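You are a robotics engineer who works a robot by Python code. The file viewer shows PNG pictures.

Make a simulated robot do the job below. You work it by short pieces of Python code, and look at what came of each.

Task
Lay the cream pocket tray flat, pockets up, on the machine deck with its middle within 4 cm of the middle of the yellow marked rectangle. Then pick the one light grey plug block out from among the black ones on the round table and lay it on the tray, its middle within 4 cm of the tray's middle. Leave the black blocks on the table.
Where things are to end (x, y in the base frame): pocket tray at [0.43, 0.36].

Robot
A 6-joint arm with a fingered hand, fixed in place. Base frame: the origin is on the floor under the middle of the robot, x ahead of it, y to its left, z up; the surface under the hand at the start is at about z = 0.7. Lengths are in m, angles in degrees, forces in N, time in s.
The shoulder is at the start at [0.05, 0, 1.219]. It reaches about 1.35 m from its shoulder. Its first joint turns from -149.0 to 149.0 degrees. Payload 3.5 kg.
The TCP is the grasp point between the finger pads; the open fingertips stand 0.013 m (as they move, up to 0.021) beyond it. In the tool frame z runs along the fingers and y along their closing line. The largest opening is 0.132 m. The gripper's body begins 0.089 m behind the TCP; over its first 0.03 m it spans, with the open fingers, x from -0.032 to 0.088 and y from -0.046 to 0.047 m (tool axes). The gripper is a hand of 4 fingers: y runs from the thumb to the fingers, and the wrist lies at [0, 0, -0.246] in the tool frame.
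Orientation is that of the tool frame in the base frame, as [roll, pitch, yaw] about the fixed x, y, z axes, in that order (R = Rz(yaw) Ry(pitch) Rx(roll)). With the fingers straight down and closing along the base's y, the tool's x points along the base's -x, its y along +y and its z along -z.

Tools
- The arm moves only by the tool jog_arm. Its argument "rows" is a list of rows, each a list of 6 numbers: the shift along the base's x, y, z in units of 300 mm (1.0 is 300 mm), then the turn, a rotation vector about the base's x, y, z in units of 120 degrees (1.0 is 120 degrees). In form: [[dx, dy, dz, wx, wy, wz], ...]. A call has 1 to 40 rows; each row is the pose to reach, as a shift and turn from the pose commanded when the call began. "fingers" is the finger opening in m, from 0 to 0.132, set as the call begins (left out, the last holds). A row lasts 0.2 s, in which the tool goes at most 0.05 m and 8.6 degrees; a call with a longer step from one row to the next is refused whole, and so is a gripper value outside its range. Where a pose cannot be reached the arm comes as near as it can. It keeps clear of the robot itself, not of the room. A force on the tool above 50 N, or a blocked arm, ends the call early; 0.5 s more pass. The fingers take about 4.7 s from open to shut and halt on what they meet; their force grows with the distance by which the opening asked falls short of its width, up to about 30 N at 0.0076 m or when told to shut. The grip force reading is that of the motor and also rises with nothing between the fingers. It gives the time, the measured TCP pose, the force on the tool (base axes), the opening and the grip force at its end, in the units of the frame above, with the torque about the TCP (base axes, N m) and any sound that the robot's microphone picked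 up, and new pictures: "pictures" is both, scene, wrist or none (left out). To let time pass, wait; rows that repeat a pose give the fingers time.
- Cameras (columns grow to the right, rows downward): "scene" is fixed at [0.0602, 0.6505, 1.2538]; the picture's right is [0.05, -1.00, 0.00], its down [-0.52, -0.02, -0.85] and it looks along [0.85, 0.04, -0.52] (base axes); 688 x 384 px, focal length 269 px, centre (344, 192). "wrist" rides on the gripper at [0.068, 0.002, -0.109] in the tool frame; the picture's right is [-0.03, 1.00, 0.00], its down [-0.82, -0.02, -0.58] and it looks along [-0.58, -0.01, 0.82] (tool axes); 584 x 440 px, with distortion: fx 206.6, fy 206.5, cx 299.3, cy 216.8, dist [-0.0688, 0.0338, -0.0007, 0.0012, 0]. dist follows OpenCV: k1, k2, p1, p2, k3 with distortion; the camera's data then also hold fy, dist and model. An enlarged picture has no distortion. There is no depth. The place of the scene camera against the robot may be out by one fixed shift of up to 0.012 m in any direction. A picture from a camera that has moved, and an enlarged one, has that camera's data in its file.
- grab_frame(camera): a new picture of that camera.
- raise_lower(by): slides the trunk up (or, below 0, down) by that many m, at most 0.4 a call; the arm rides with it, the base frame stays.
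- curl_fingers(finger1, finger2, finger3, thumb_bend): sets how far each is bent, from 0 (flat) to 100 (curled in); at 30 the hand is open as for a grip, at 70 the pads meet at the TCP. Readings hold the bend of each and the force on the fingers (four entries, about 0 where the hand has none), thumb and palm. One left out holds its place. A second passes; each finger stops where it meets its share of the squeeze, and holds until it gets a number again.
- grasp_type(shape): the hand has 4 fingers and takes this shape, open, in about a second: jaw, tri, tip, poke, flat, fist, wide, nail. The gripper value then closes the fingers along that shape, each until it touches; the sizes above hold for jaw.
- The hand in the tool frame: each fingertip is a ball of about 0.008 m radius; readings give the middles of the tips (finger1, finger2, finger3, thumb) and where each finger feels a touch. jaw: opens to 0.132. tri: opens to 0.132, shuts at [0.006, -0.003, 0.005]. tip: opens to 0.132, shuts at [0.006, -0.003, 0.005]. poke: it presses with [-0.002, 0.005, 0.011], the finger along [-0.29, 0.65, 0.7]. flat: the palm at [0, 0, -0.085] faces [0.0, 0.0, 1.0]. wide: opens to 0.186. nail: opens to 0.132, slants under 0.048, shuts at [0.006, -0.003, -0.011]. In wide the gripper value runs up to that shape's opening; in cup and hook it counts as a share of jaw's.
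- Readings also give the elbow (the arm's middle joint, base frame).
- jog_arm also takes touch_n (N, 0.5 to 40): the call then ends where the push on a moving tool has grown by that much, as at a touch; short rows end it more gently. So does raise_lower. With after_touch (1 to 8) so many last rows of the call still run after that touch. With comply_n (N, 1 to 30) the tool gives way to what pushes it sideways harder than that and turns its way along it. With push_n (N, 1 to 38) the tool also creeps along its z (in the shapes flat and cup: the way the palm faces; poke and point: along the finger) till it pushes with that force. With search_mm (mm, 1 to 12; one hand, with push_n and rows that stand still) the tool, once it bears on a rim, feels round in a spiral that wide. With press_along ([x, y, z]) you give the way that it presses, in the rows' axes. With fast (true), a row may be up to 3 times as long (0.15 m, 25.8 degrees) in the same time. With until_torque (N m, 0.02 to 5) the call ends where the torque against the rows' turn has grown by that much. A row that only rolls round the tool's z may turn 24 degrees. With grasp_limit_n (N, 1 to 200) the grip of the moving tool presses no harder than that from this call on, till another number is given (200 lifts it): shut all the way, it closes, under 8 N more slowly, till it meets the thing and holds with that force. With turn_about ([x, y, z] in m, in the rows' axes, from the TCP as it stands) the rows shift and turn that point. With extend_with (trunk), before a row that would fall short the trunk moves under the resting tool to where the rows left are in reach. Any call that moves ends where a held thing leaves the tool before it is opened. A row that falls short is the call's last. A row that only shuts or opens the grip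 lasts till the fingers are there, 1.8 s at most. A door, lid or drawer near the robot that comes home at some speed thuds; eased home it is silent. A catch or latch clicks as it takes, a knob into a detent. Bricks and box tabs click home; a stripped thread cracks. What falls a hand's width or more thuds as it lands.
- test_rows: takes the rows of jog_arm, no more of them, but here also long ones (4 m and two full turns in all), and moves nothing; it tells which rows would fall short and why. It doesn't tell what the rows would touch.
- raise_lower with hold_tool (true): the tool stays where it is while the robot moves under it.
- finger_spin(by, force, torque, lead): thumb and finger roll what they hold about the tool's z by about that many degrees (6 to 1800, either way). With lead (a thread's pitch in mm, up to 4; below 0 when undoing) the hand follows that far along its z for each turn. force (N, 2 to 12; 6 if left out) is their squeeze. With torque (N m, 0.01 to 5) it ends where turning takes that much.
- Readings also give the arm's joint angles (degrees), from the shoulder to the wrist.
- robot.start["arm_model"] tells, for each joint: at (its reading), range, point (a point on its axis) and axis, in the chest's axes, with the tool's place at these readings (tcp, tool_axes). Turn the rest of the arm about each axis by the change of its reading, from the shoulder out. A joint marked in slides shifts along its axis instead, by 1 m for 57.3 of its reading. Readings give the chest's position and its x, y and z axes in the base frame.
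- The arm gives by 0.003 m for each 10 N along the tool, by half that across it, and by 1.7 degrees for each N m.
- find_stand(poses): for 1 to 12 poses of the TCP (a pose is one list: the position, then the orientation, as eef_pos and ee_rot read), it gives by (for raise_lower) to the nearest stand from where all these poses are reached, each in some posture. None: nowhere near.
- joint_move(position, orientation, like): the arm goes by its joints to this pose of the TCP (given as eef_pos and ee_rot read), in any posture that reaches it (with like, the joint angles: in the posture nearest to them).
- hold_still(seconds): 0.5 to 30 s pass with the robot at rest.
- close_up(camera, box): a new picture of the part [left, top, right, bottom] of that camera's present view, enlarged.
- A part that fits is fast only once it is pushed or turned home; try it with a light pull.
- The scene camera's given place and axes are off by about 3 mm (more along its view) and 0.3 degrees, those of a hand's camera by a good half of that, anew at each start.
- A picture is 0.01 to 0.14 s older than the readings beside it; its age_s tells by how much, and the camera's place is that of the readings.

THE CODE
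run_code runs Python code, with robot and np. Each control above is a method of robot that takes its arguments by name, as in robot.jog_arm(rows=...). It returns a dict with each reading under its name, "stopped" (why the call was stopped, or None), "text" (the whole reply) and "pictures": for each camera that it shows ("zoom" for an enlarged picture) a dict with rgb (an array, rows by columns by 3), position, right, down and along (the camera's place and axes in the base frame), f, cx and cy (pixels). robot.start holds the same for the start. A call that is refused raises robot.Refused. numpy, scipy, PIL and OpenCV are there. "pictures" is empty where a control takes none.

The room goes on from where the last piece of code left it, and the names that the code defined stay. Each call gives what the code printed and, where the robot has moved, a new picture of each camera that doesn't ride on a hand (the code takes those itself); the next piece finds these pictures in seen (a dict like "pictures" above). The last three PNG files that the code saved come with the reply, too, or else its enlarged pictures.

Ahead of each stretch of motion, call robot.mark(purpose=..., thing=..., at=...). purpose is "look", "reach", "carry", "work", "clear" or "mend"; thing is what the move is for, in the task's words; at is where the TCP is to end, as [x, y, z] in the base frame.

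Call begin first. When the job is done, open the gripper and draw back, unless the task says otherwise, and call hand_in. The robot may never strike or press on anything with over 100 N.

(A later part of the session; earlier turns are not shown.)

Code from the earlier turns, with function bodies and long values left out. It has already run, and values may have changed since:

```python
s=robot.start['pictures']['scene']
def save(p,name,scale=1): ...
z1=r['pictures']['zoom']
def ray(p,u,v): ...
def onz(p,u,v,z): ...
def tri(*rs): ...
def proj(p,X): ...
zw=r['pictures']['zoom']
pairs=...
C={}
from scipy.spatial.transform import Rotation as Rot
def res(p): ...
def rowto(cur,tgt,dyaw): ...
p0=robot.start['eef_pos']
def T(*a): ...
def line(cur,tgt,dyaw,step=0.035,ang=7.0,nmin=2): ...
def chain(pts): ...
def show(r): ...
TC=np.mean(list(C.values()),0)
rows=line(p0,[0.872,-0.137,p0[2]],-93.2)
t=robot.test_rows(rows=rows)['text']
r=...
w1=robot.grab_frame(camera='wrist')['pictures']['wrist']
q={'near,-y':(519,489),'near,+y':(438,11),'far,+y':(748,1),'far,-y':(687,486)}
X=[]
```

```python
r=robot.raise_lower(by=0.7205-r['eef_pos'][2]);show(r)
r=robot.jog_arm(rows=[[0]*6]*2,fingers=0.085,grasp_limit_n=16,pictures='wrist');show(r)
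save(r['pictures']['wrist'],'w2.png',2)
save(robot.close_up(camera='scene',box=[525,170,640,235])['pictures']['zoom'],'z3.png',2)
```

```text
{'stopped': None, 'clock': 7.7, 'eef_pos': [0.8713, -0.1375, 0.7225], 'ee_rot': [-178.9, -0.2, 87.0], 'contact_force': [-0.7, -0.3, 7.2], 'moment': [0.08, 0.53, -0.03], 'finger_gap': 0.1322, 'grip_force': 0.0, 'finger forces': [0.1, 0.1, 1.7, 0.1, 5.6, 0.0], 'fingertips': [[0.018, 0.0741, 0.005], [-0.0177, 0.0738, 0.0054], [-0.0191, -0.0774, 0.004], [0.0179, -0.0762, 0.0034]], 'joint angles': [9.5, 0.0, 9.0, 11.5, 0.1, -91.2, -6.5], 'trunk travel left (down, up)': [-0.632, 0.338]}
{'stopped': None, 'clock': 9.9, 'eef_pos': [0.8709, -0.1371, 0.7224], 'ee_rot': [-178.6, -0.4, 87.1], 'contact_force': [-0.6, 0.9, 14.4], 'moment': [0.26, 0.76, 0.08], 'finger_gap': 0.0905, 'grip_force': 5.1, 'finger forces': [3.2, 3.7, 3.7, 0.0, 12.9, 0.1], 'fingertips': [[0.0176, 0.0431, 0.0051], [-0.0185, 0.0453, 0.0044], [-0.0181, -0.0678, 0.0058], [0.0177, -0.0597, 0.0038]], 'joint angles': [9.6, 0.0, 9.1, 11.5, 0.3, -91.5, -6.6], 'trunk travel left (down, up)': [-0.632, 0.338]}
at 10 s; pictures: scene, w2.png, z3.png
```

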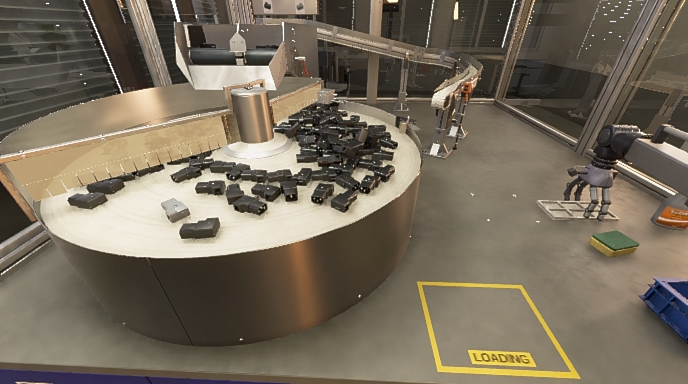

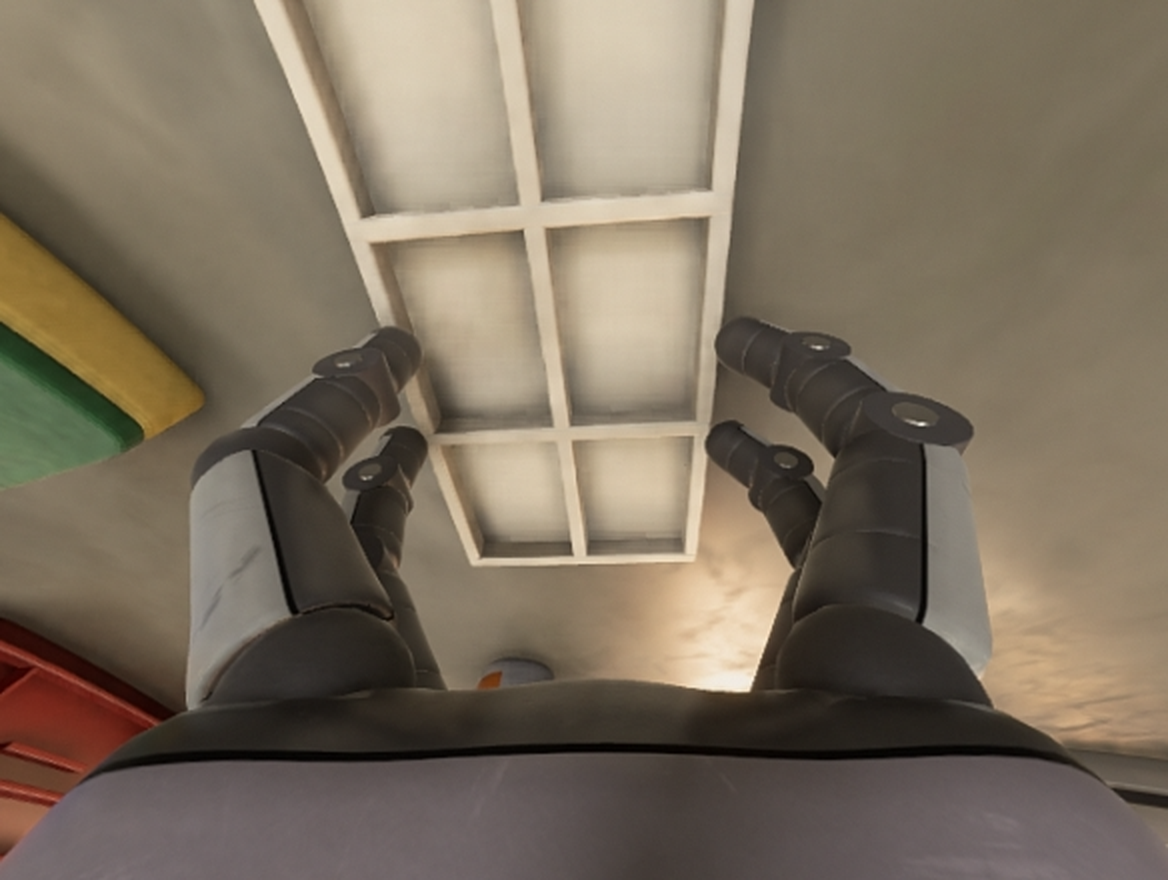

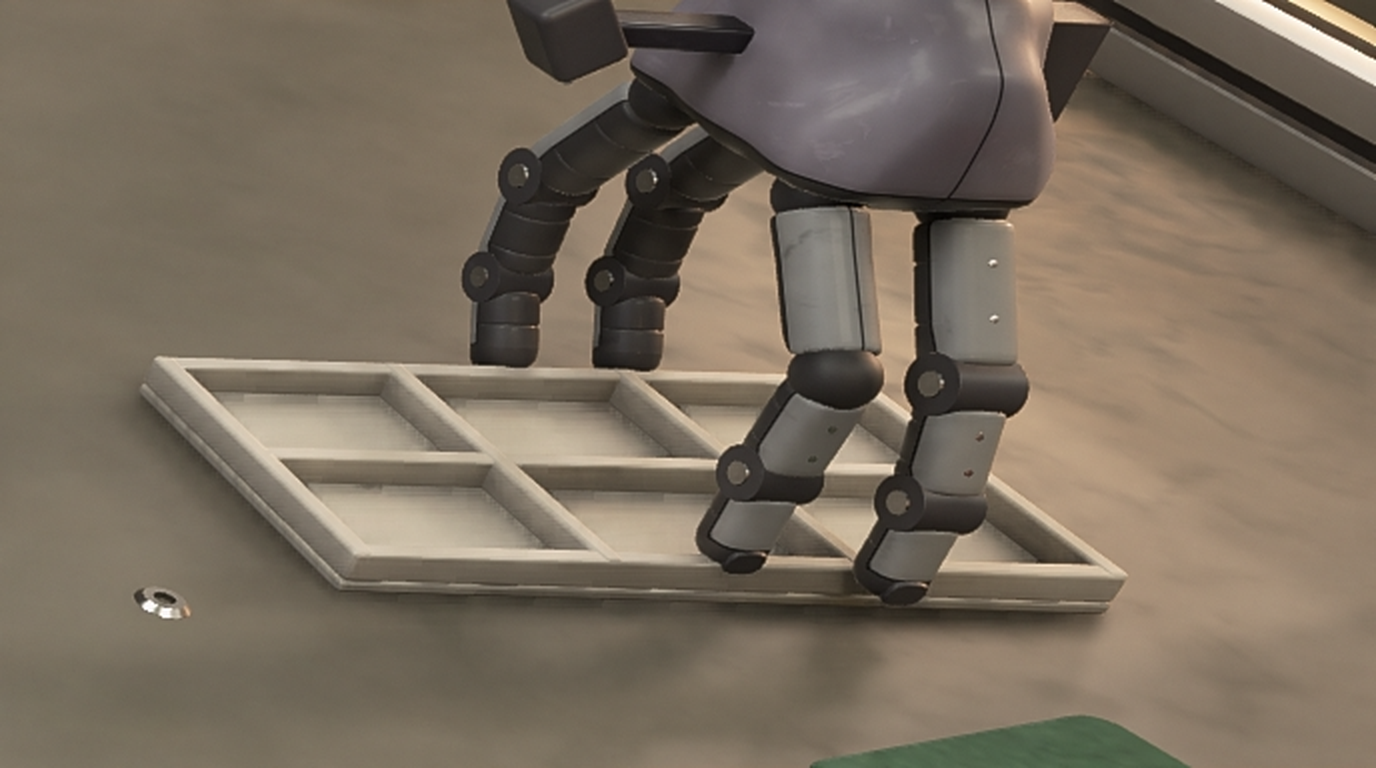

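```python
from PIL import ImageDraw
w2=r['pictures']['wrist']
print(r['text'])
def tips(r):
    R=Rot.from_euler('xyz',r['ee_rot'],degrees=True).as_matrix()
    return np.array(r['eef_pos'])+np.array(r['fingertips'])@R.T
tp=tips(r);print(tp)
z3=robot.close_up(camera='scene',box=[525,170,640,235])['pictures']['zoom']
for t in tp: print(proj(w2,t)*2,proj(z3,t)*2)
print(tri(ray(w2,472/2,566/2),ray(z3,1127/2,575/2)))
print('cross1',tri(ray(w2,533/2,216/2),ray(z3,497/2,458/2)))
print('T near',tri(ray(w2,356/2,231/2),ray(z3,607/2,556/2)))
print('T far',tri(ray(w2,722/2,203/2),ray(z3,398/2,368/2)))
save(robot.close_up(camera='wrist',box=[140,130,260,250])['pictures']['zoom'],'z4.png',2)
save(robot.close_up(camera='wrist',box=[320,130,440,250])['pictures']['zoom'],'z5.png',2)
```

```text
clock: 9.9
eef_pos: [0.8709, -0.1371, 0.7224]
ee_rot: [-178.6, -0.4, 87.1]
contact_force: [-0.6, 0.9, 14.4]
mean force: [-2.04, -0.08, 12.27]
moment: [0.26, 0.76, 0.08]
finger_gap: 0.0905
grip_force: 5.1
shape: jaw
bend: [49.0, 48.0, 33.0, 42.0]
finger forces: [3.2, 3.7, 3.7, 0.0, 12.9, 0.1]
fingertips: [[0.0176, 0.0431, 0.0051], [-0.0185, 0.0453, 0.0044], [-0.0181, -0.0678, 0.0058], [0.0177, -0.0597, 0.0038]]
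touch: [[0.0177, 0.0375, 0.0071], [-0.0194, 0.0385, 0.0076], [-0.0184, -0.0629, 0.0093], [0.0174, -0.0597, 0.0093]]
joint angles: [9.6, 0.0, 9.1, 11.5, 0.3, -91.5, -6.6]
elbow: [0.7809, -0.1223, 0.9673]
joints allow a turn about the tool's z of: [170.0, -160.0]
trunk travel left (down, up): [-0.632, 0.338]
chest position: [-0.0003, -0.0006, 0.9667]
chest axes: [[1.0, 0.0, 0.0012], [0.0, 1.0, -0.0002], [-0.0012, 0.0002, 1.0]]
[[ 0.9147 -0.1217  0.7164]
 [ 0.9151 -0.1578  0.7168]
 [ 0.8022 -0.1517  0.7181]
 [ 0.8121 -0.1164  0.7202]]
[739.2986 349.3325] [506.0819 359.297 ]
[728.8072 447.1068] [627.2701 360.5519]
[408.0505 450.2414] [889.0077 579.929 ]
[397.5139 359.7957] [734.5708 548.8443]
(array([ 0.8077, -0.2191,  0.7174]), [0.0007670933269586664, 0.0007670933269587038])
cross1 (array([ 0.8587, -0.082 ,  0.7175]), [0.0006746483732074989, 0.0006746483732075876])
T near (array([ 0.8113, -0.0816,  0.7171]), [0.0008486316536640451, 0.0008486316536638859])
T far (array([ 0.9054, -0.0823,  0.7184]), [0.0005740188470878025, 0.0005740188470878028])
at 10 s; pictures: z4.png, z5.png
```

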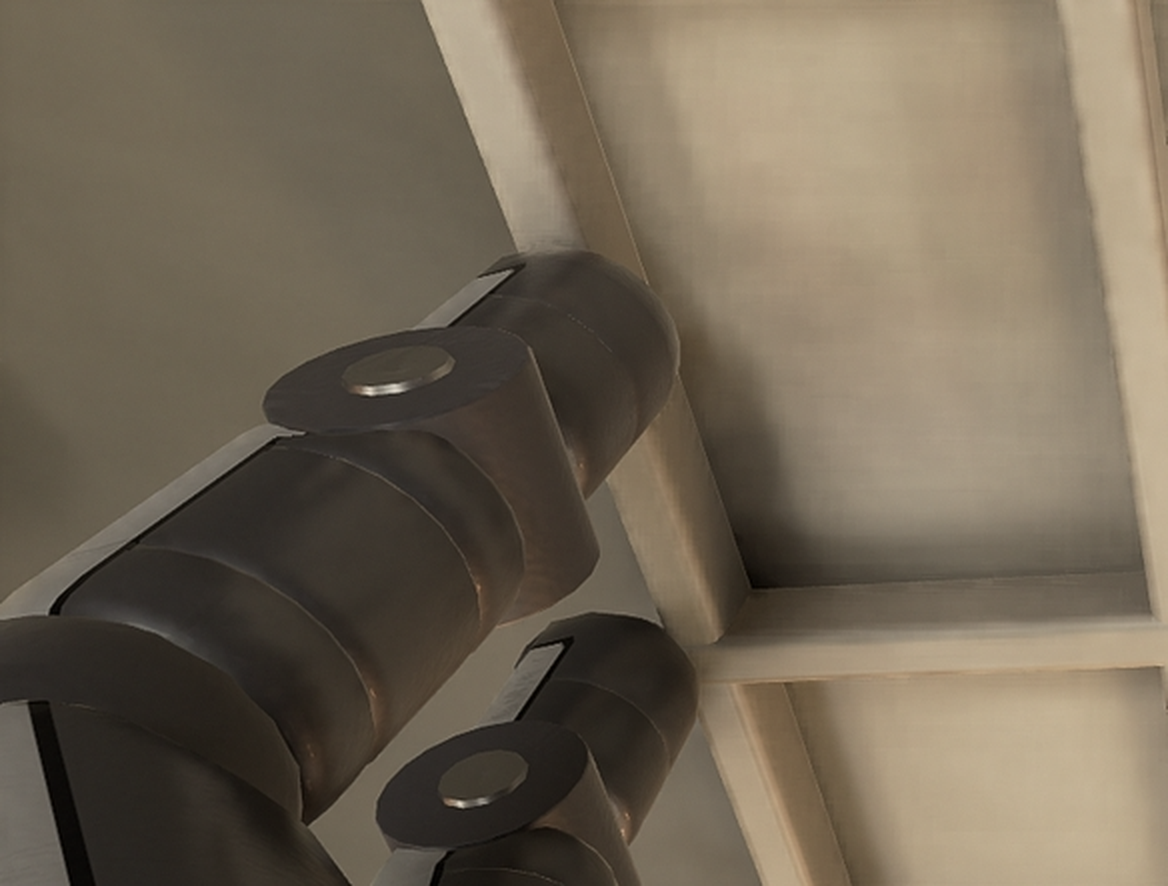

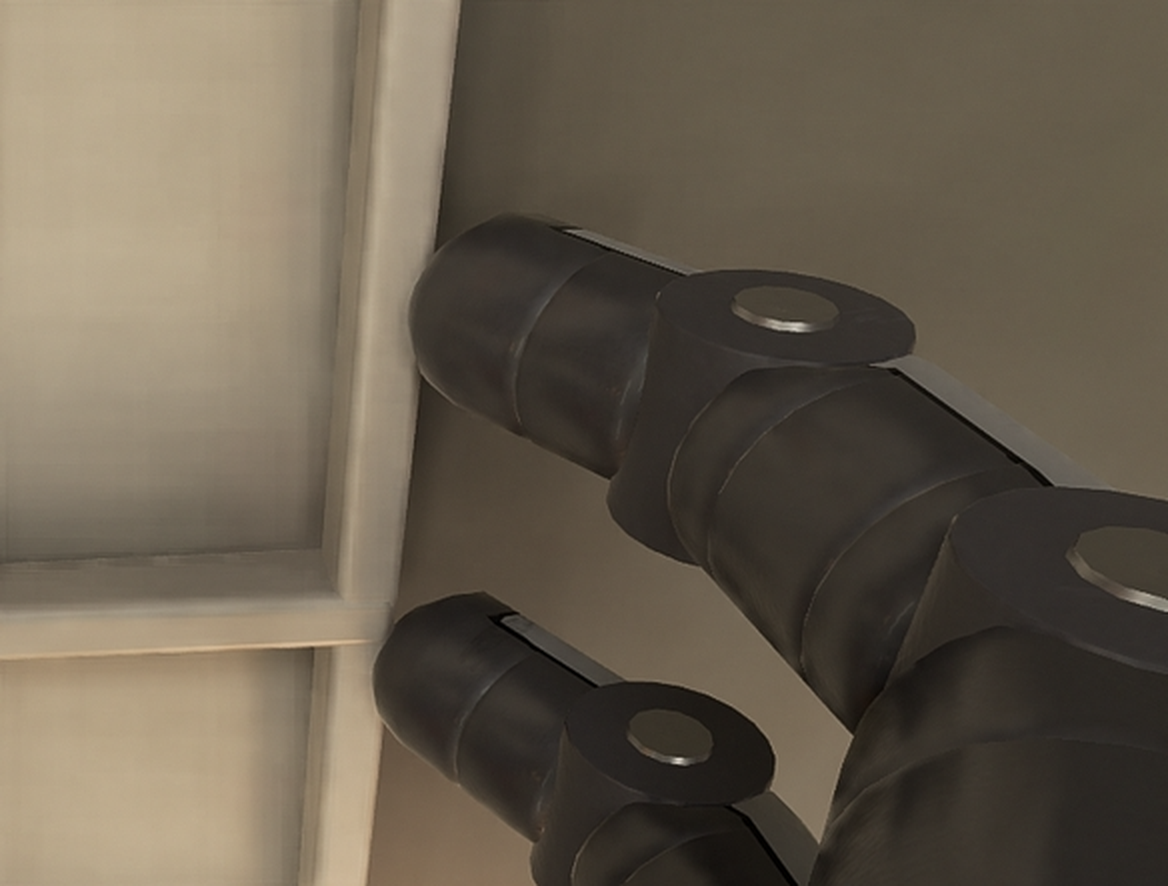

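```python
robot.mark(purpose='mend',thing='cream pocket tray',at=[0.872,-0.138,0.738])
r=robot.curl_fingers(finger1=30,finger2=30,finger3=30);show(r)
r=robot.raise_lower(by=0.018);show(r)
w3=robot.grab_frame(camera='wrist')['pictures']['wrist'];save(w3,'w3.png',2)
z3=robot.close_up(camera='scene',box=[525,170,640,235])['pictures']['zoom'];save(z3,'z3.png',2)
```

```text
{'stopped': None, 'clock': 11.2, 'eef_pos': [0.8716, -0.1373, 0.7221], 'ee_rot': [-178.7, -0.4, 87.0], 'contact_force': [-0.1, 0.7, 11.5], 'moment': [0.24, 0.71, 0.01], 'finger_gap': 0.1039, 'grip_force': 6.3, 'finger forces': [0.0, 0.1, 0.0, 0.0, 11.4, 0.0], 'fingertips': [[0.0185, 0.0572, 0.0064], [-0.0185, 0.0574, 0.0072], [-0.018, -0.072, 0.007], [0.0182, -0.062, 0.0043]], 'joint angles': [9.6, 0.0, 9.1, 11.5, 0.3, -91.4, -6.5], 'trunk travel left (down, up)': [-0.632, 0.338]}
{'stopped': None, 'clock': 12.1, 'eef_pos': [0.8716, -0.1389, 0.7386], 'ee_rot': [-179.9, -0.1, 87.0], 'contact_force': [0.6, 0.0, -0.3], 'moment': [0.0, -0.03, -0.01], 'finger_gap': 0.1116, 'grip_force': 0.1, 'finger forces': [0.0, 0.1, 0.0, 0.0, 0.0, 0.0], 'fingertips': [[0.018, 0.0671, 0.0076], [-0.018, 0.0673, 0.0075], [-0.0174, -0.0733, 0.0064], [0.0187, -0.0593, 0.0048]], 'joint angles': [9.5, 0.0, 8.9, 11.4, 0.1, -90.1, -6.5], 'trunk travel left (down, up)': [-0.65, 0.32]}
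at 12 s; pictures: scene, w3.png, z3.png
```

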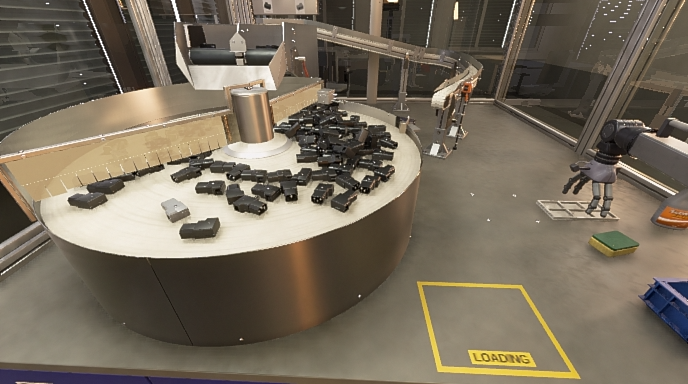

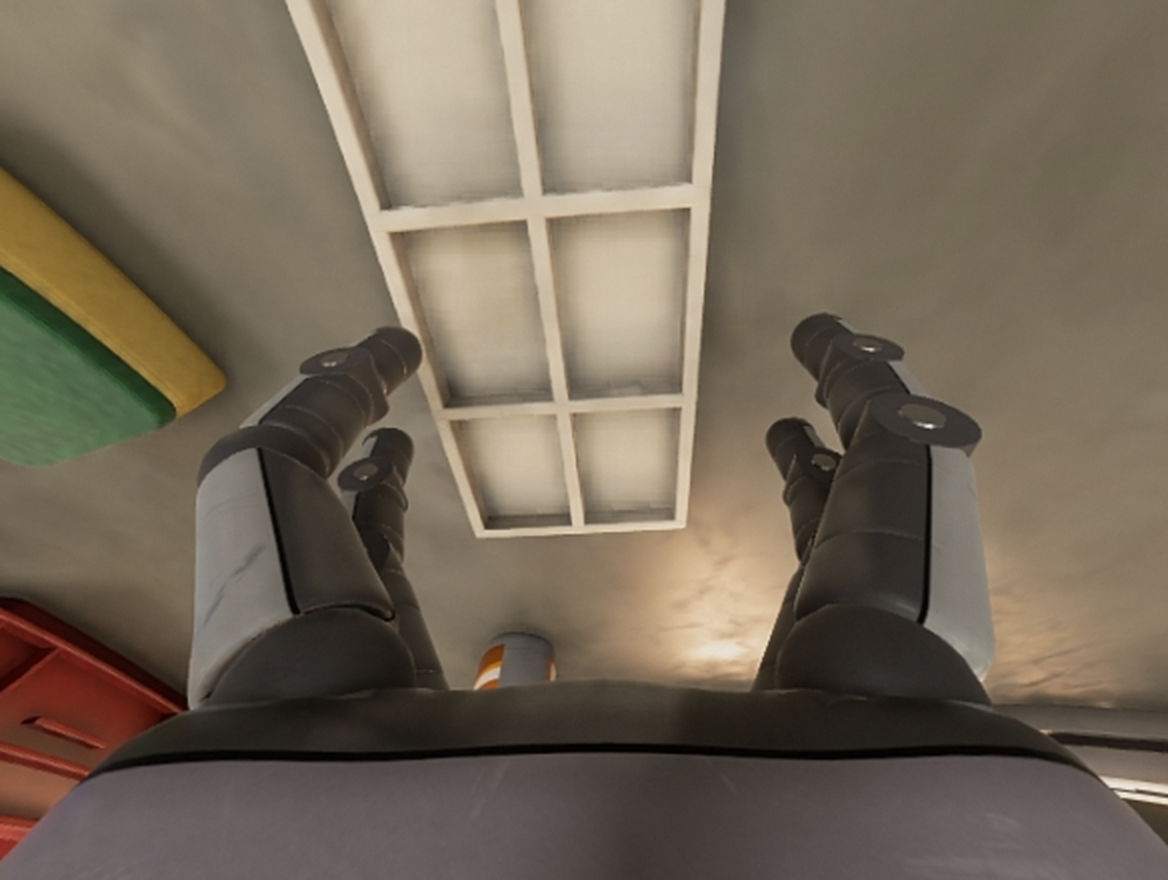

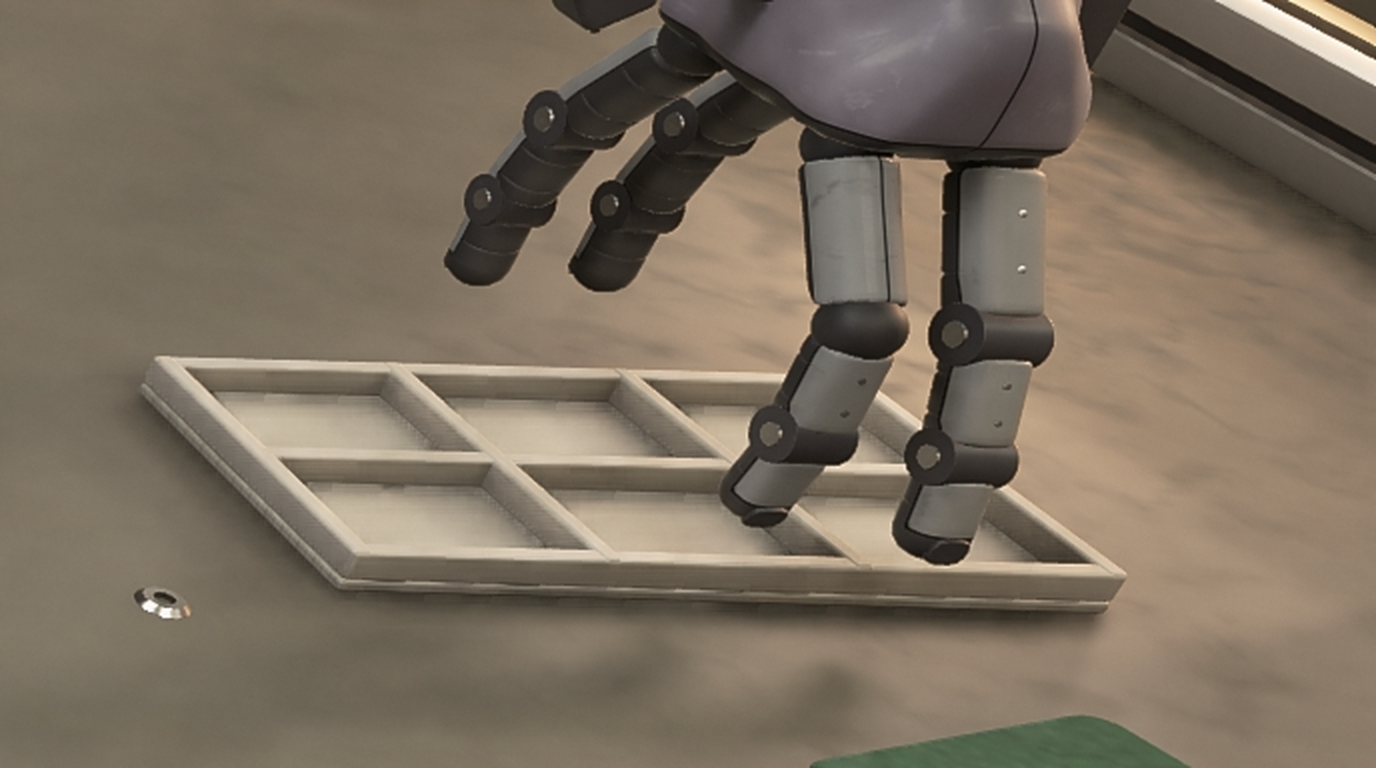

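```python
a=onz(w3,534/2,207/2,0.7175);b=onz(w3,562/2,407/2,0.7175);c=onz(w3,476/2,538/2,0.7175);d=onz(w3,686/2,528/2,0.7175)
print(a,b,c,d)
TC=(a+b)/2; e=a-(c+d)/2; yaw=np.degrees(np.arctan2(e[1],e[0])); print(TC,yaw)
assert abs(TC[0]-0.858)<0.004 and abs(TC[1]+0.116)<0.005
robot.mark(purpose='mend',thing='cream pocket tray',at=[float(TC[0]),float(TC[1]),0.715])
p=r['eef_pos']
r=robot.jog_arm(rows=line(p,[TC[0],TC[1]-0.001,p[2]],yaw-r['ee_rot'][2],nmin=4),fingers=0.132);show(r)
r=robot.raise_lower(by=0.7148-r['eef_pos'][2],touch_n=4);show(r)
w4=robot.grab_frame(camera='wrist')['pictures']['wrist'];save(w4,'w4.png',2)
if not r['stopped'] and max(r['finger forces'])<1:
    r=robot.jog_arm(rows=[[0]*6]*2,fingers=0.08,grasp_limit_n=16,pictures='wrist');show(r);print(r.get('touch'))
    w5=r['pictures']['wrist'];save(w5,'w5.png',2)
z3=robot.close_up(camera='scene',box=[525,170,640,235])['pictures']['zoom'];save(z3,'z3.png',2)
```

```text
[ 0.8589 -0.082   0.7175] [ 0.8585 -0.1495  0.7175] [ 0.8072 -0.2197  0.7175] [ 0.908  -0.2201  0.7175]
[ 0.8587 -0.1157  0.7175] 89.44891316339609
{'stopped': None, 'clock': 13.3, 'eef_pos': [0.8574, -0.1151, 0.7387], 'ee_rot': [180.0, 0.0, 89.3], 'contact_force': [-0.7, 0.6, -0.6], 'moment': [0.01, -0.01, 0.0], 'finger_gap': 0.1319, 'grip_force': 0.0, 'finger forces': [0.0, 0.0, 0.0, 0.0, 0.1, 0.0], 'fingertips': [[0.0178, 0.0744, 0.0048], [-0.0186, 0.0741, 0.0054], [-0.0172, -0.0737, 0.0051], [0.0176, -0.0746, 0.0049]], 'joint angles': [8.1, 0.0, 8.4, 10.9, 0.0, -90.0, -7.5], 'trunk travel left (down, up)': [-0.65, 0.32]}
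{'stopped': None, 'clock': 15.3, 'eef_pos': [0.8593, -0.1154, 0.714], 'ee_rot': [180.0, 0.0, 89.3], 'contact_force': [0.2, -0.8, 1.0], 'moment': [0.02, 0.0, 0.01], 'finger_gap': 0.1319, 'grip_force': 0.1, 'finger forces': [0.0, 0.1, 0.2, 0.0, 0.0, 0.1], 'fingertips': [[0.0178, 0.0744, 0.0048], [-0.0186, 0.0741, 0.0054], [-0.0172, -0.0737, 0.0051], [0.0176, -0.0746, 0.0049]], 'joint angles': [8.1, 0.0, 8.4, 10.9, 0.0, -90.0, -7.4], 'trunk travel left (down, up)': [-0.626, 0.344]}
{'stopped': None, 'clock': 16.9, 'eef_pos': [0.8592, -0.1154, 0.7143], 'ee_rot': [-179.9, -0.1, 89.3], 'contact_force': [0.7, 0.2, 0.3], 'moment': [0.06, 0.05, -0.03], 'finger_gap': 0.0969, 'grip_force': 16.0, 'finger forces': [12.9, 13.2, 15.8, 0.0, 10.7, 0.0], 'fingertips': [[0.0185, 0.0545, 0.005], [-0.0176, 0.0547, 0.0053], [-0.018, -0.0568, 0.004], [0.0181, -0.0579, 0.0055]], 'joint angles': [8.2, 0.0, 8.5, 10.9, 0.1, -90.2, -7.4], 'trunk travel left (down, up)': [-0.626, 0.344]}
[[0.0181, 0.05, 0.0066], [-0.0182, 0.0507, 0.0059], [-0.0179, -0.0516, 0.0044], [0.0177, -0.0525, 0.0039]]
at 17 s; pictures: scene, w4.png, w5.png, z3.png
```

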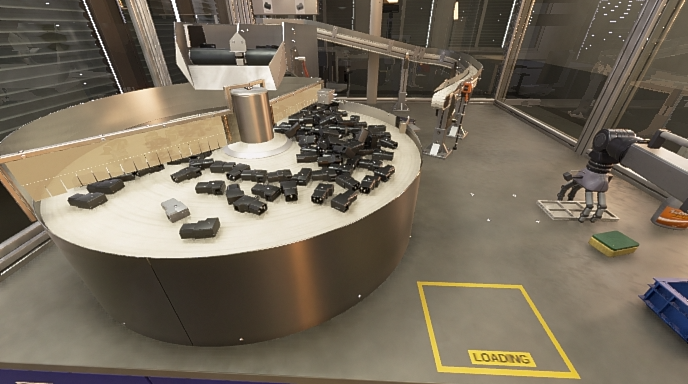

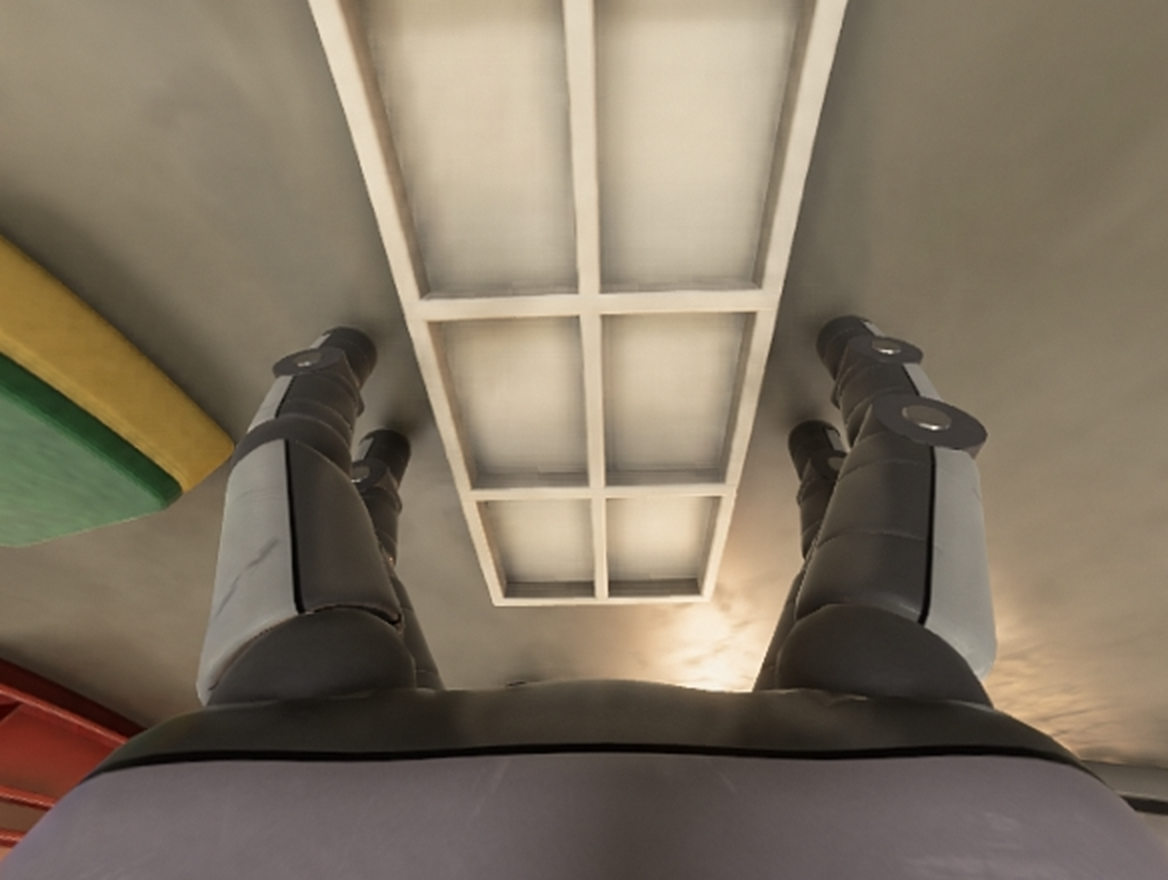

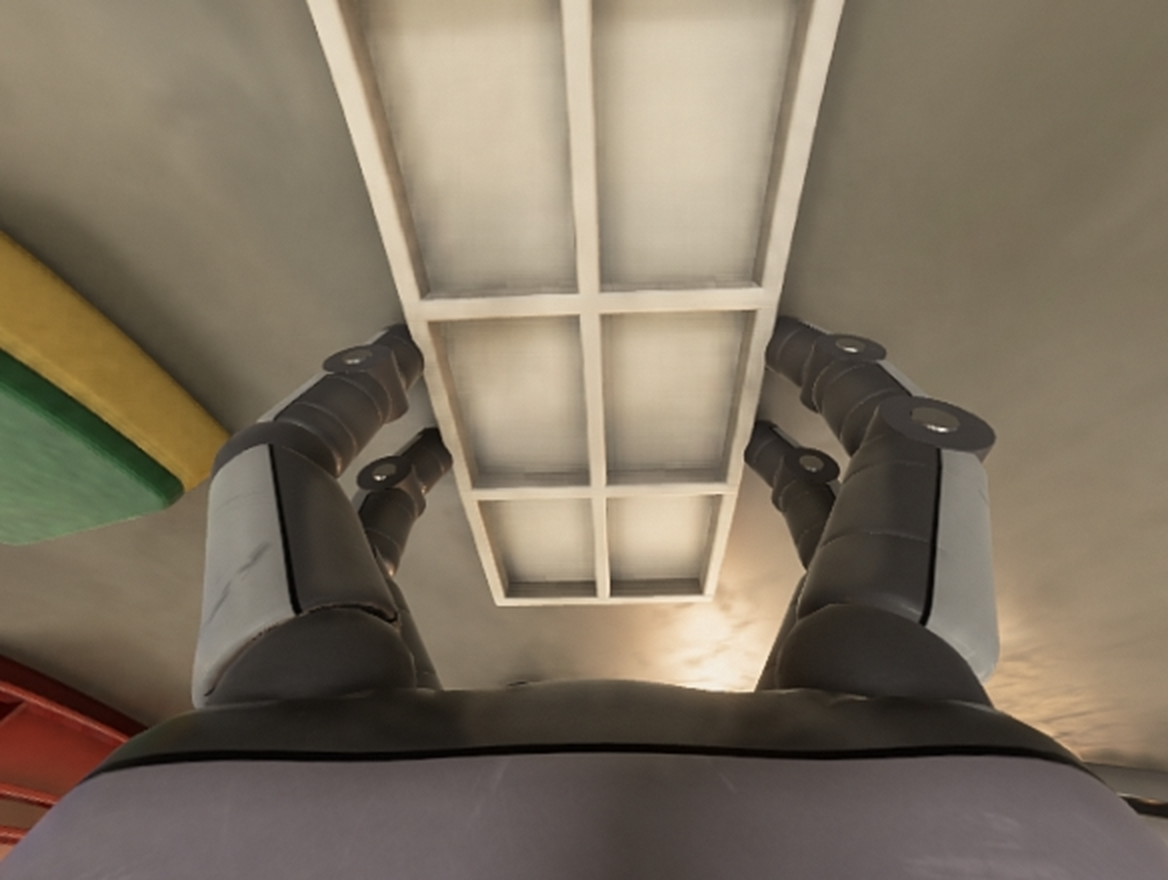

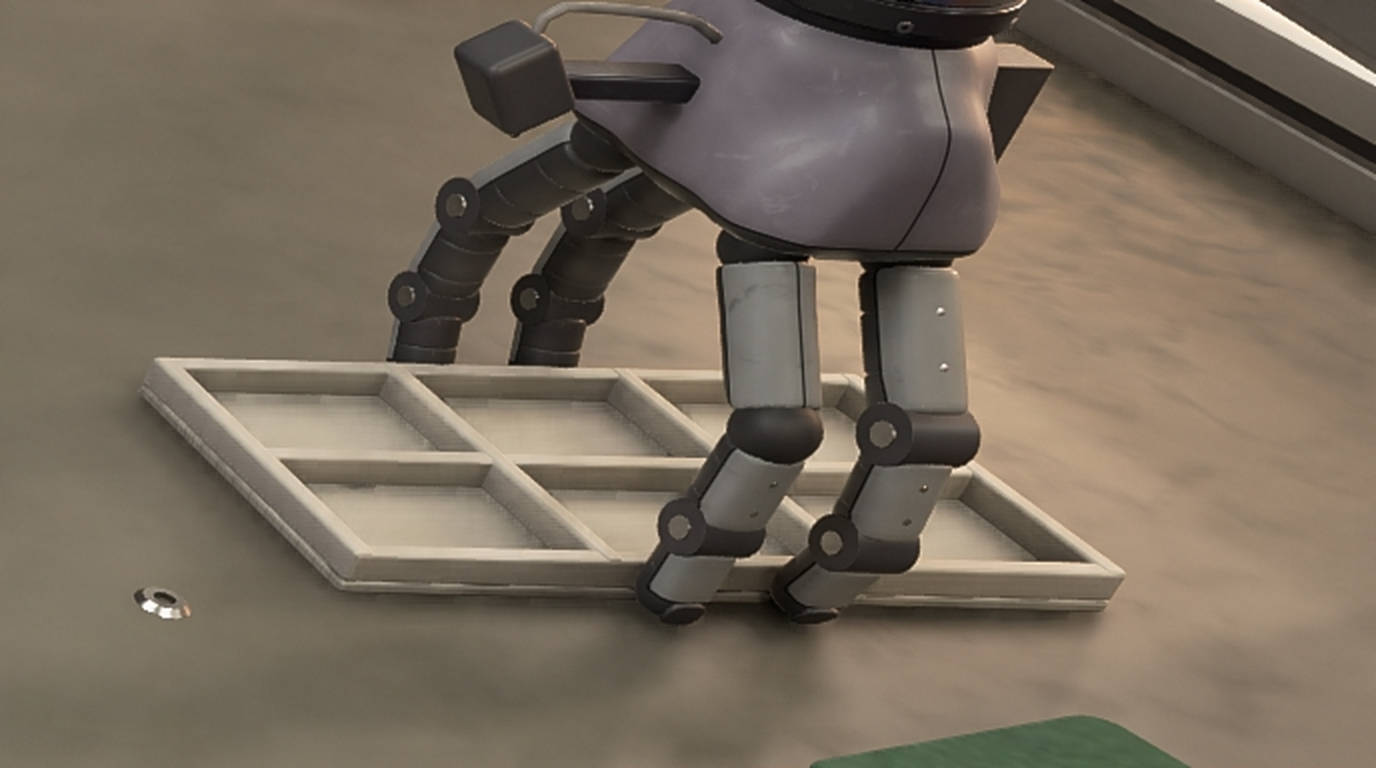

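```python
robot.mark(purpose='carry',thing='cream pocket tray',at=[0.43,0.36,0.7145])
r=robot.raise_lower(by=0.07);show(r)
assert not r['stopped'] and r['finger_gap']>0.09
p=r['eef_pos']
rows=line(p,[0.431,0.359,p[2]],90-r['ee_rot'][2],step=0.028)
t=robot.test_rows(rows=rows)['text'];print(len(rows),t)
if t.startswith('every'):
    r=robot.jog_arm(rows=rows,pictures='wrist');show(r)
    w6=r['pictures']['wrist'];save(w6,'w6.png',2)
```

```text
{'stopped': None, 'clock': 18.2, 'eef_pos': [0.8592, -0.1165, 0.7847], 'ee_rot': [180.0, 0.0, 89.3], 'contact_force': [-0.1, 0.4, -0.6], 'moment': [-0.02, -0.01, 0.0], 'finger_gap': 0.0964, 'grip_force': 16.4, 'finger forces': [13.1, 13.4, 15.7, 0.0, 10.8, 0.1], 'fingertips': [[0.0185, 0.0545, 0.005], [-0.0184, 0.0553, 0.0051], [-0.018, -0.0568, 0.004], [0.0181, -0.0579, 0.0055]], 'joint angles': [8.1, 0.0, 8.5, 10.9, 0.0, -90.0, -7.4], 'trunk travel left (down, up)': [-0.696, 0.274]}
25 would fall short: row 16 (row 16: the arm can't take that pose from this posture; short by 0.01 m and 0.0 degrees; another posture of the arm reaches the last pose; with extend_with the robot looks for a place from which the rows are in reach)
fingertips at the last pose, as now bent (base frame): [[0.486, 0.378, 0.78], [0.487, 0.342, 0.78], [0.374, 0.342, 0.78], [0.374, 0.378, 0.779]]
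at 18 s; pictures: scene
```

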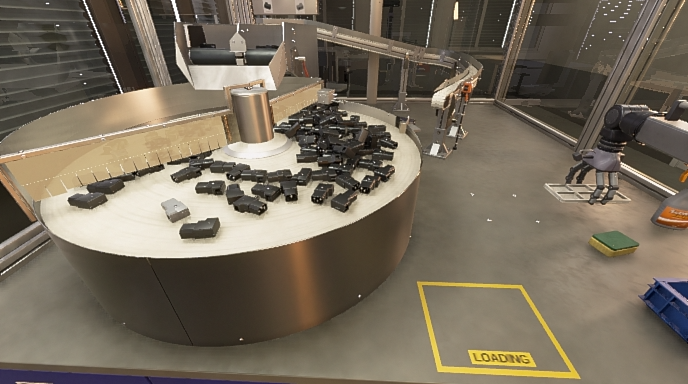

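```python
def okrows(p,tgt,dyaw,steps=(0.035,0.03,0.026,0.024,0.022,0.02,0.018)):
    for st in steps:
        rows=line(p,[tgt[0],tgt[1],p[2]],dyaw,step=st)
        if len(rows)>40: break
        t=robot.test_rows(rows=rows)['text'].split('\n')[0];print(st,len(rows),t[:90])
        if t.startswith('every'): return rows
rows=okrows(p,[0.431,0.359],90-r['ee_rot'][2],steps=(0.026,0.024,0.022,0.02,0.018))
if rows:
    r=robot.jog_arm(rows=rows,pictures='wrist');show(r)
    w6=r['pictures']['wrist'];save(w6,'w6.png',2)
```

```text
0.026 27 would fall short: row 16, 25, 26 (row 16: the arm can't take that pose from this posture; 
0.024 29 would fall short: row 16, 25, 26 (row 16: the arm can't take that pose from this posture; 
0.022 32 every row is in reach
{'stopped': None, 'clock': 25.1, 'eef_pos': [0.4306, 0.3611, 0.7854], 'ee_rot': [179.9, -0.3, 89.7], 'contact_force': [-0.8, -0.9, -0.8], 'moment': [0.02, -0.01, -0.05], 'finger_gap': 0.0963, 'grip_force': 16.2, 'finger forces': [13.4, 13.5, 16.5, 0.0, 10.3, 0.0], 'fingertips': [[0.0182, 0.0546, 0.0065], [-0.018, 0.0551, 0.0051], [-0.018, -0.0568, 0.004], [0.0173, -0.0582, 0.0061]], 'joint angles': [-43.4, 0.0, 0.2, 2.3, 0.2, -89.7, 43.6], 'trunk travel left (down, up)': [-0.696, 0.274]}
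at 25 s; pictures: scene, w6.png
```

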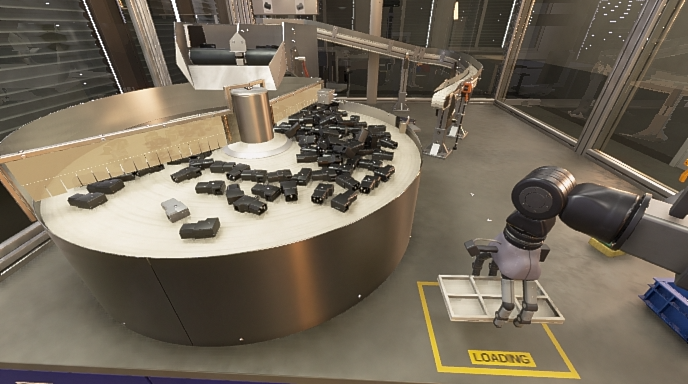

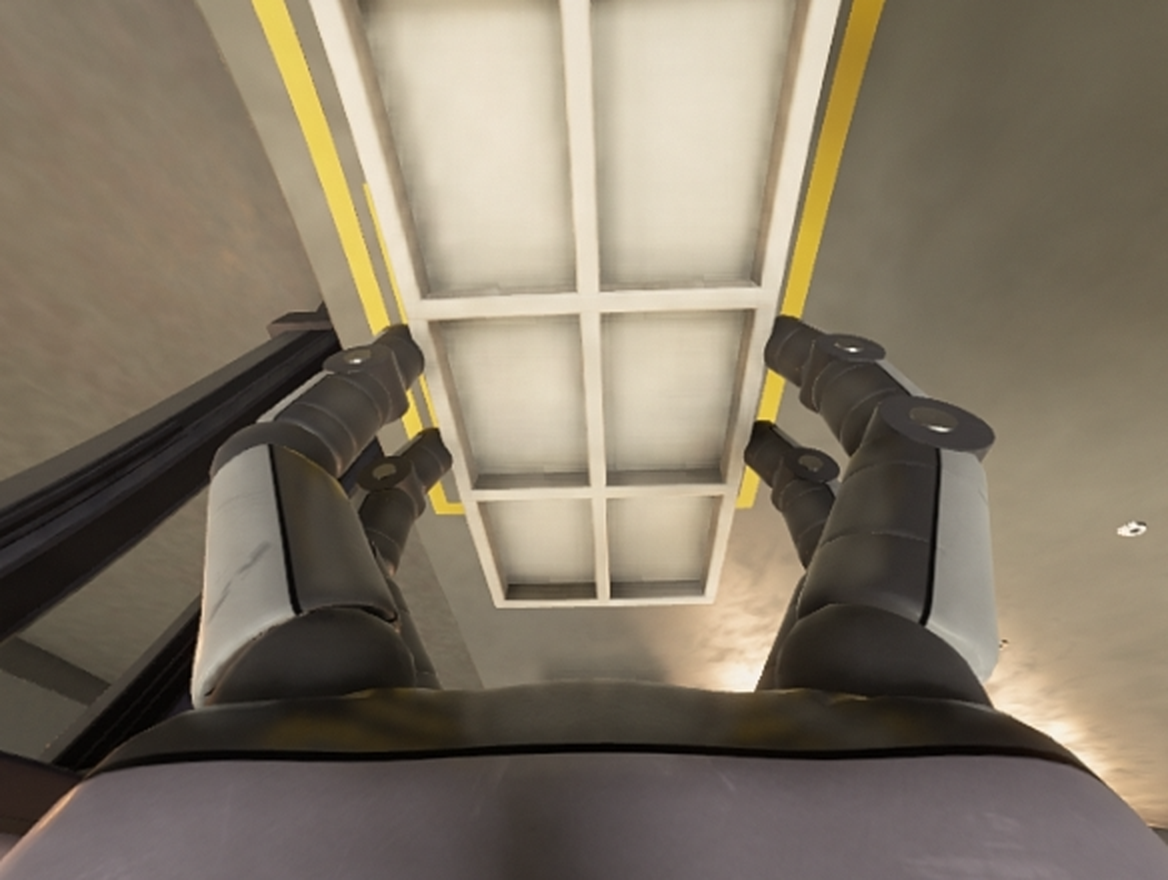

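```python
print(onz(w6,436/2,514/2,.7),onz(w6,751/2,507/2,.7))
r=robot.raise_lower(by=0.7135-r['eef_pos'][2],touch_n=3);show(r)
z4=robot.close_up(camera='scene',box=[400,270,600,384])['pictures']['zoom'];save(z4,'z4.png',2)
z2=robot.close_up(camera='scene',box=[130,180,245,245])['pictures']['zoom'];save(z2,'z2.png',2)
```

```text
[0.3165 0.2296 0.7   ] [0.5292 0.2297 0.7   ]
{'stopped': 'the force on the tool changed by as much as was asked; the commanded pose is now the measured one', 'clock': 30.1, 'eef_pos': [0.4317, 0.3609, 0.7137], 'ee_rot': [180.0, 0.0, 89.6], 'contact_force': [-0.1, 0.6, -0.7], 'moment': [0.1, 0.04, 0.03], 'finger_gap': 0.0963, 'grip_force': 16.0, 'finger forces': [13.2, 13.7, 16.8, 0.1, 10.3, 0.0], 'fingertips': [[0.0182, 0.0546, 0.0065], [-0.018, 0.0551, 0.0051], [-0.018, -0.0568, 0.004], [0.0173, -0.0582, 0.0061]], 'joint angles': [-43.5, 0.0, 0.2, 2.3, 0.0, -90.0, 43.7], 'trunk travel left (down, up)': [-0.626, 0.344]}
at 30 s; pictures: scene, z4.png, z2.png
```

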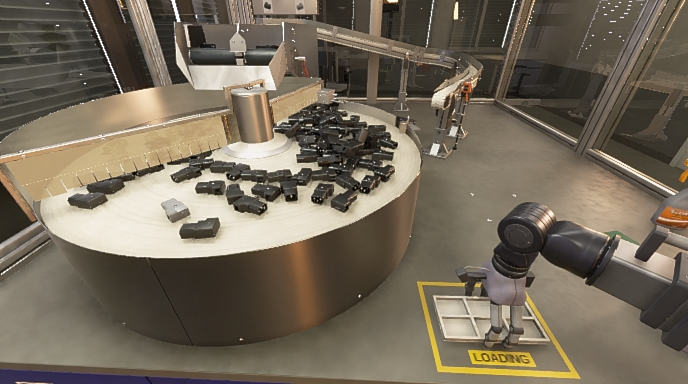

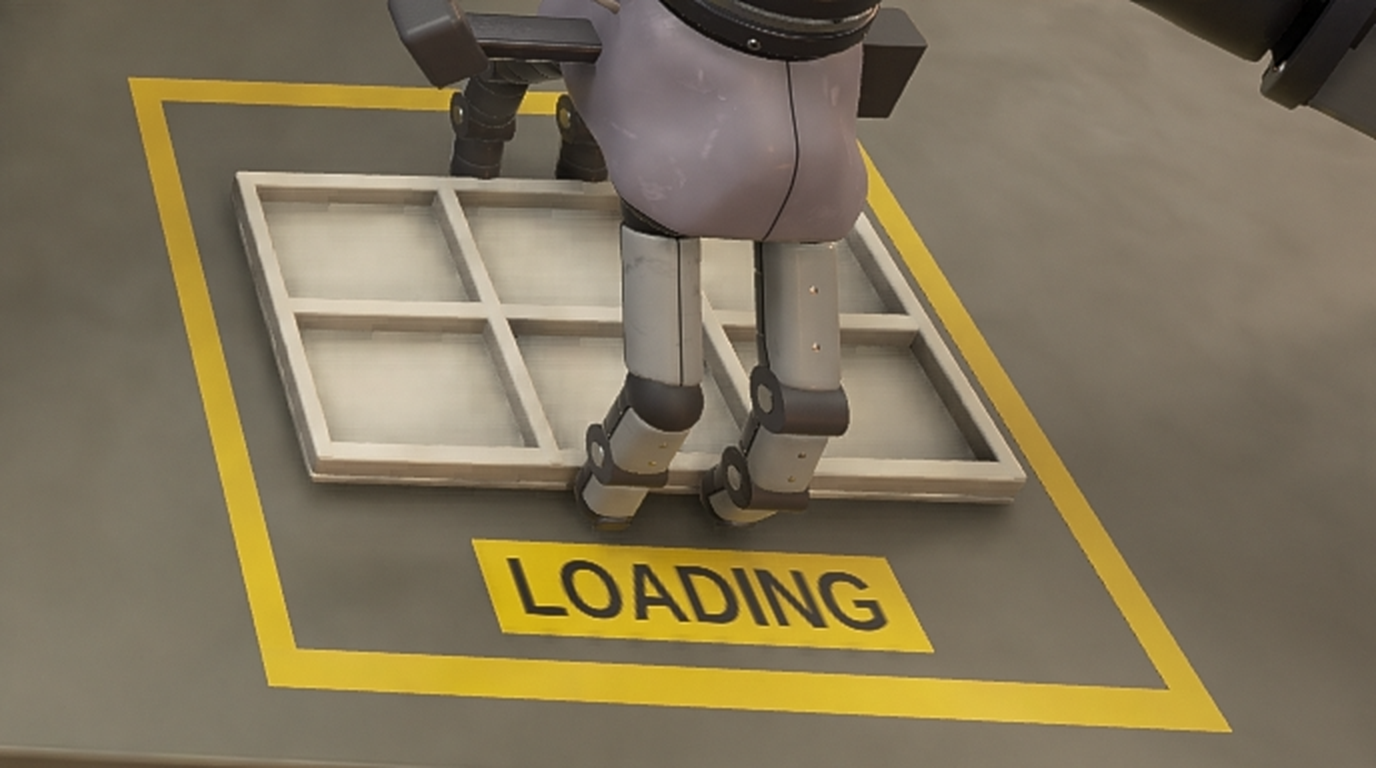

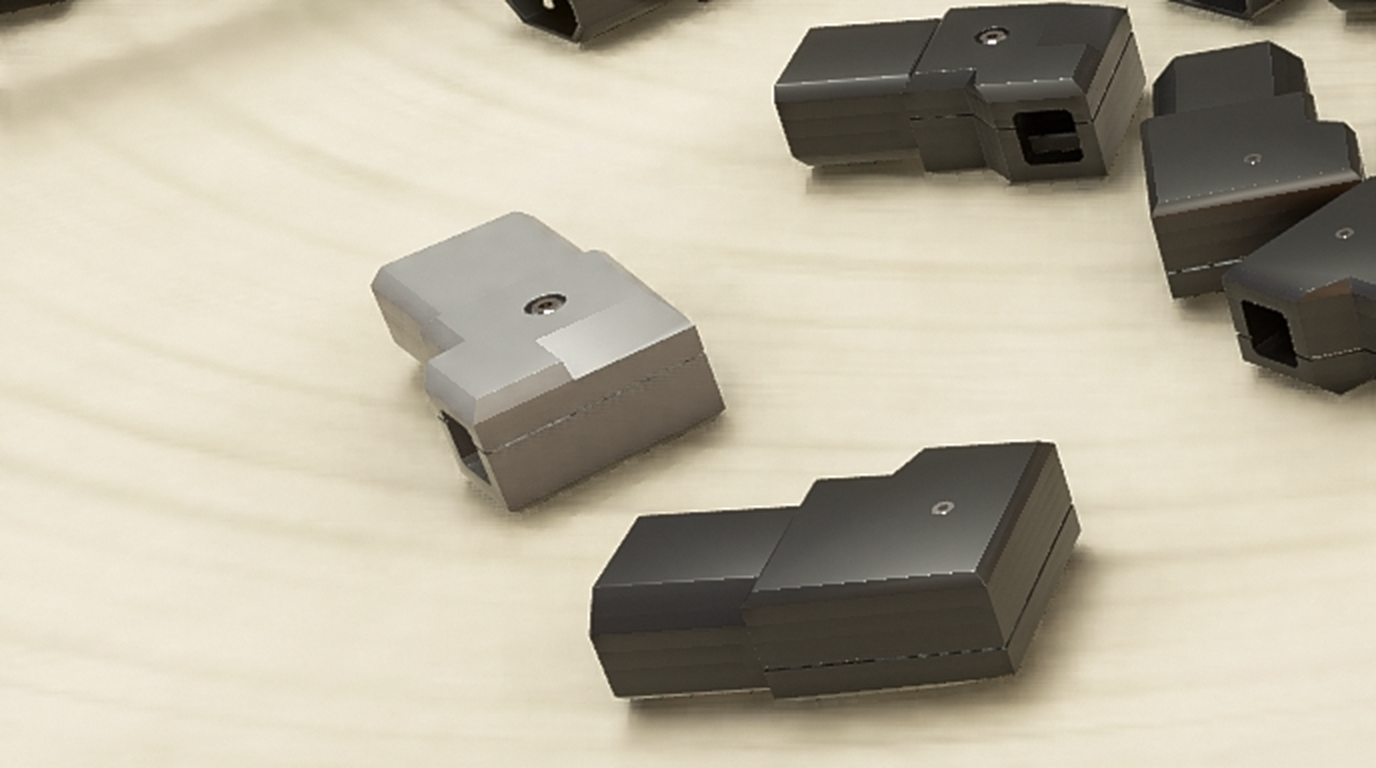

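```python
robot.mark(purpose='clear',thing='cream pocket tray',at=[0.431,0.361,1.025])
r=robot.jog_arm(rows=[[0]*6],fingers=0.122);show(r)
assert r['finger_gap']>0.115 and max(r['finger forces'])<2
r=robot.raise_lower(by=1.025-r['eef_pos'][2]);show(r)
w7=robot.grab_frame(camera='wrist')['pictures']['wrist'];save(w7,'w7.png',2)
z4=robot.close_up(camera='scene',box=[400,270,600,384])['pictures']['zoom'];save(z4,'z4.png',2)
z2=robot.close_up(camera='scene',box=[130,180,245,245])['pictures']['zoom'];save(z2,'z2.png',2)
for h in (0.966,0.968,0.97):
    print(h,[onz(z2,u/2,v/2,h)[:2] for u,v in [(473,424),(696,325),(520,211),(380,266),(600,251),(545,304)]])
```

```text
{'stopped': None, 'clock': 31.6, 'eef_pos': [0.4318, 0.3608, 0.7137], 'ee_rot': [179.9, 0.1, 89.6], 'contact_force': [-0.2, -0.1, -0.8], 'moment': [0.01, 0.01, -0.03], 'finger_gap': 0.1212, 'grip_force': 0.0, 'finger forces': [0.0, 0.1, 0.0, 0.0, 0.0, 0.0], 'fingertips': [[0.0178, 0.0693, 0.0061], [-0.0179, 0.0692, 0.0052], [-0.0178, -0.069, 0.0054], [0.018, -0.0692, 0.0057]], 'joint angles': [-43.5, 0.0, 0.2, 2.3, -0.2, -90.0, 43.8], 'trunk travel left (down, up)': [-0.626, 0.344]}
{'stopped': None, 'clock': 35.5, 'eef_pos': [0.4307, 0.3606, 1.0267], 'ee_rot': [179.9, 0.1, 89.6], 'contact_force': [-0.2, -0.4, 1.3], 'moment': [0.01, 0.01, -0.02], 'finger_gap': 0.1213, 'grip_force': 0.0, 'finger forces': [0.0, 0.0, 0.0, 0.1, 0.0, 0.0], 'fingertips': [[0.0178, 0.0693, 0.0061], [-0.0179, 0.0692, 0.0052], [-0.0178, -0.069, 0.0054], [0.018, -0.0692, 0.0057]], 'joint angles': [-43.5, 0.0, 0.2, 2.3, -0.2, -90.0, 43.8], 'trunk travel left (down, up)': [-0.937, 0.033]}
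0.966 [array([0.4327, 0.9806]), array([0.4598, 0.961 ]), array([0.491 , 1.0084]), array([0.4738, 1.0215]), array([0.4798, 0.9882]), array([0.4644, 0.9883])]
0.968 [array([0.4301, 0.9783]), array([0.457 , 0.9588]), array([0.488 , 1.0059]), array([0.4709, 1.0189]), array([0.4769, 0.9858]), array([0.4616, 0.9859])]
0.97 [array([0.4275, 0.976 ]), array([0.4543, 0.9567]), array([0.485 , 1.0034]), array([0.4681, 1.0163]), array([0.474 , 0.9835]), array([0.4588, 0.9836])]
at 35 s; pictures: scene, w7.png, z4.png, z2.png
```

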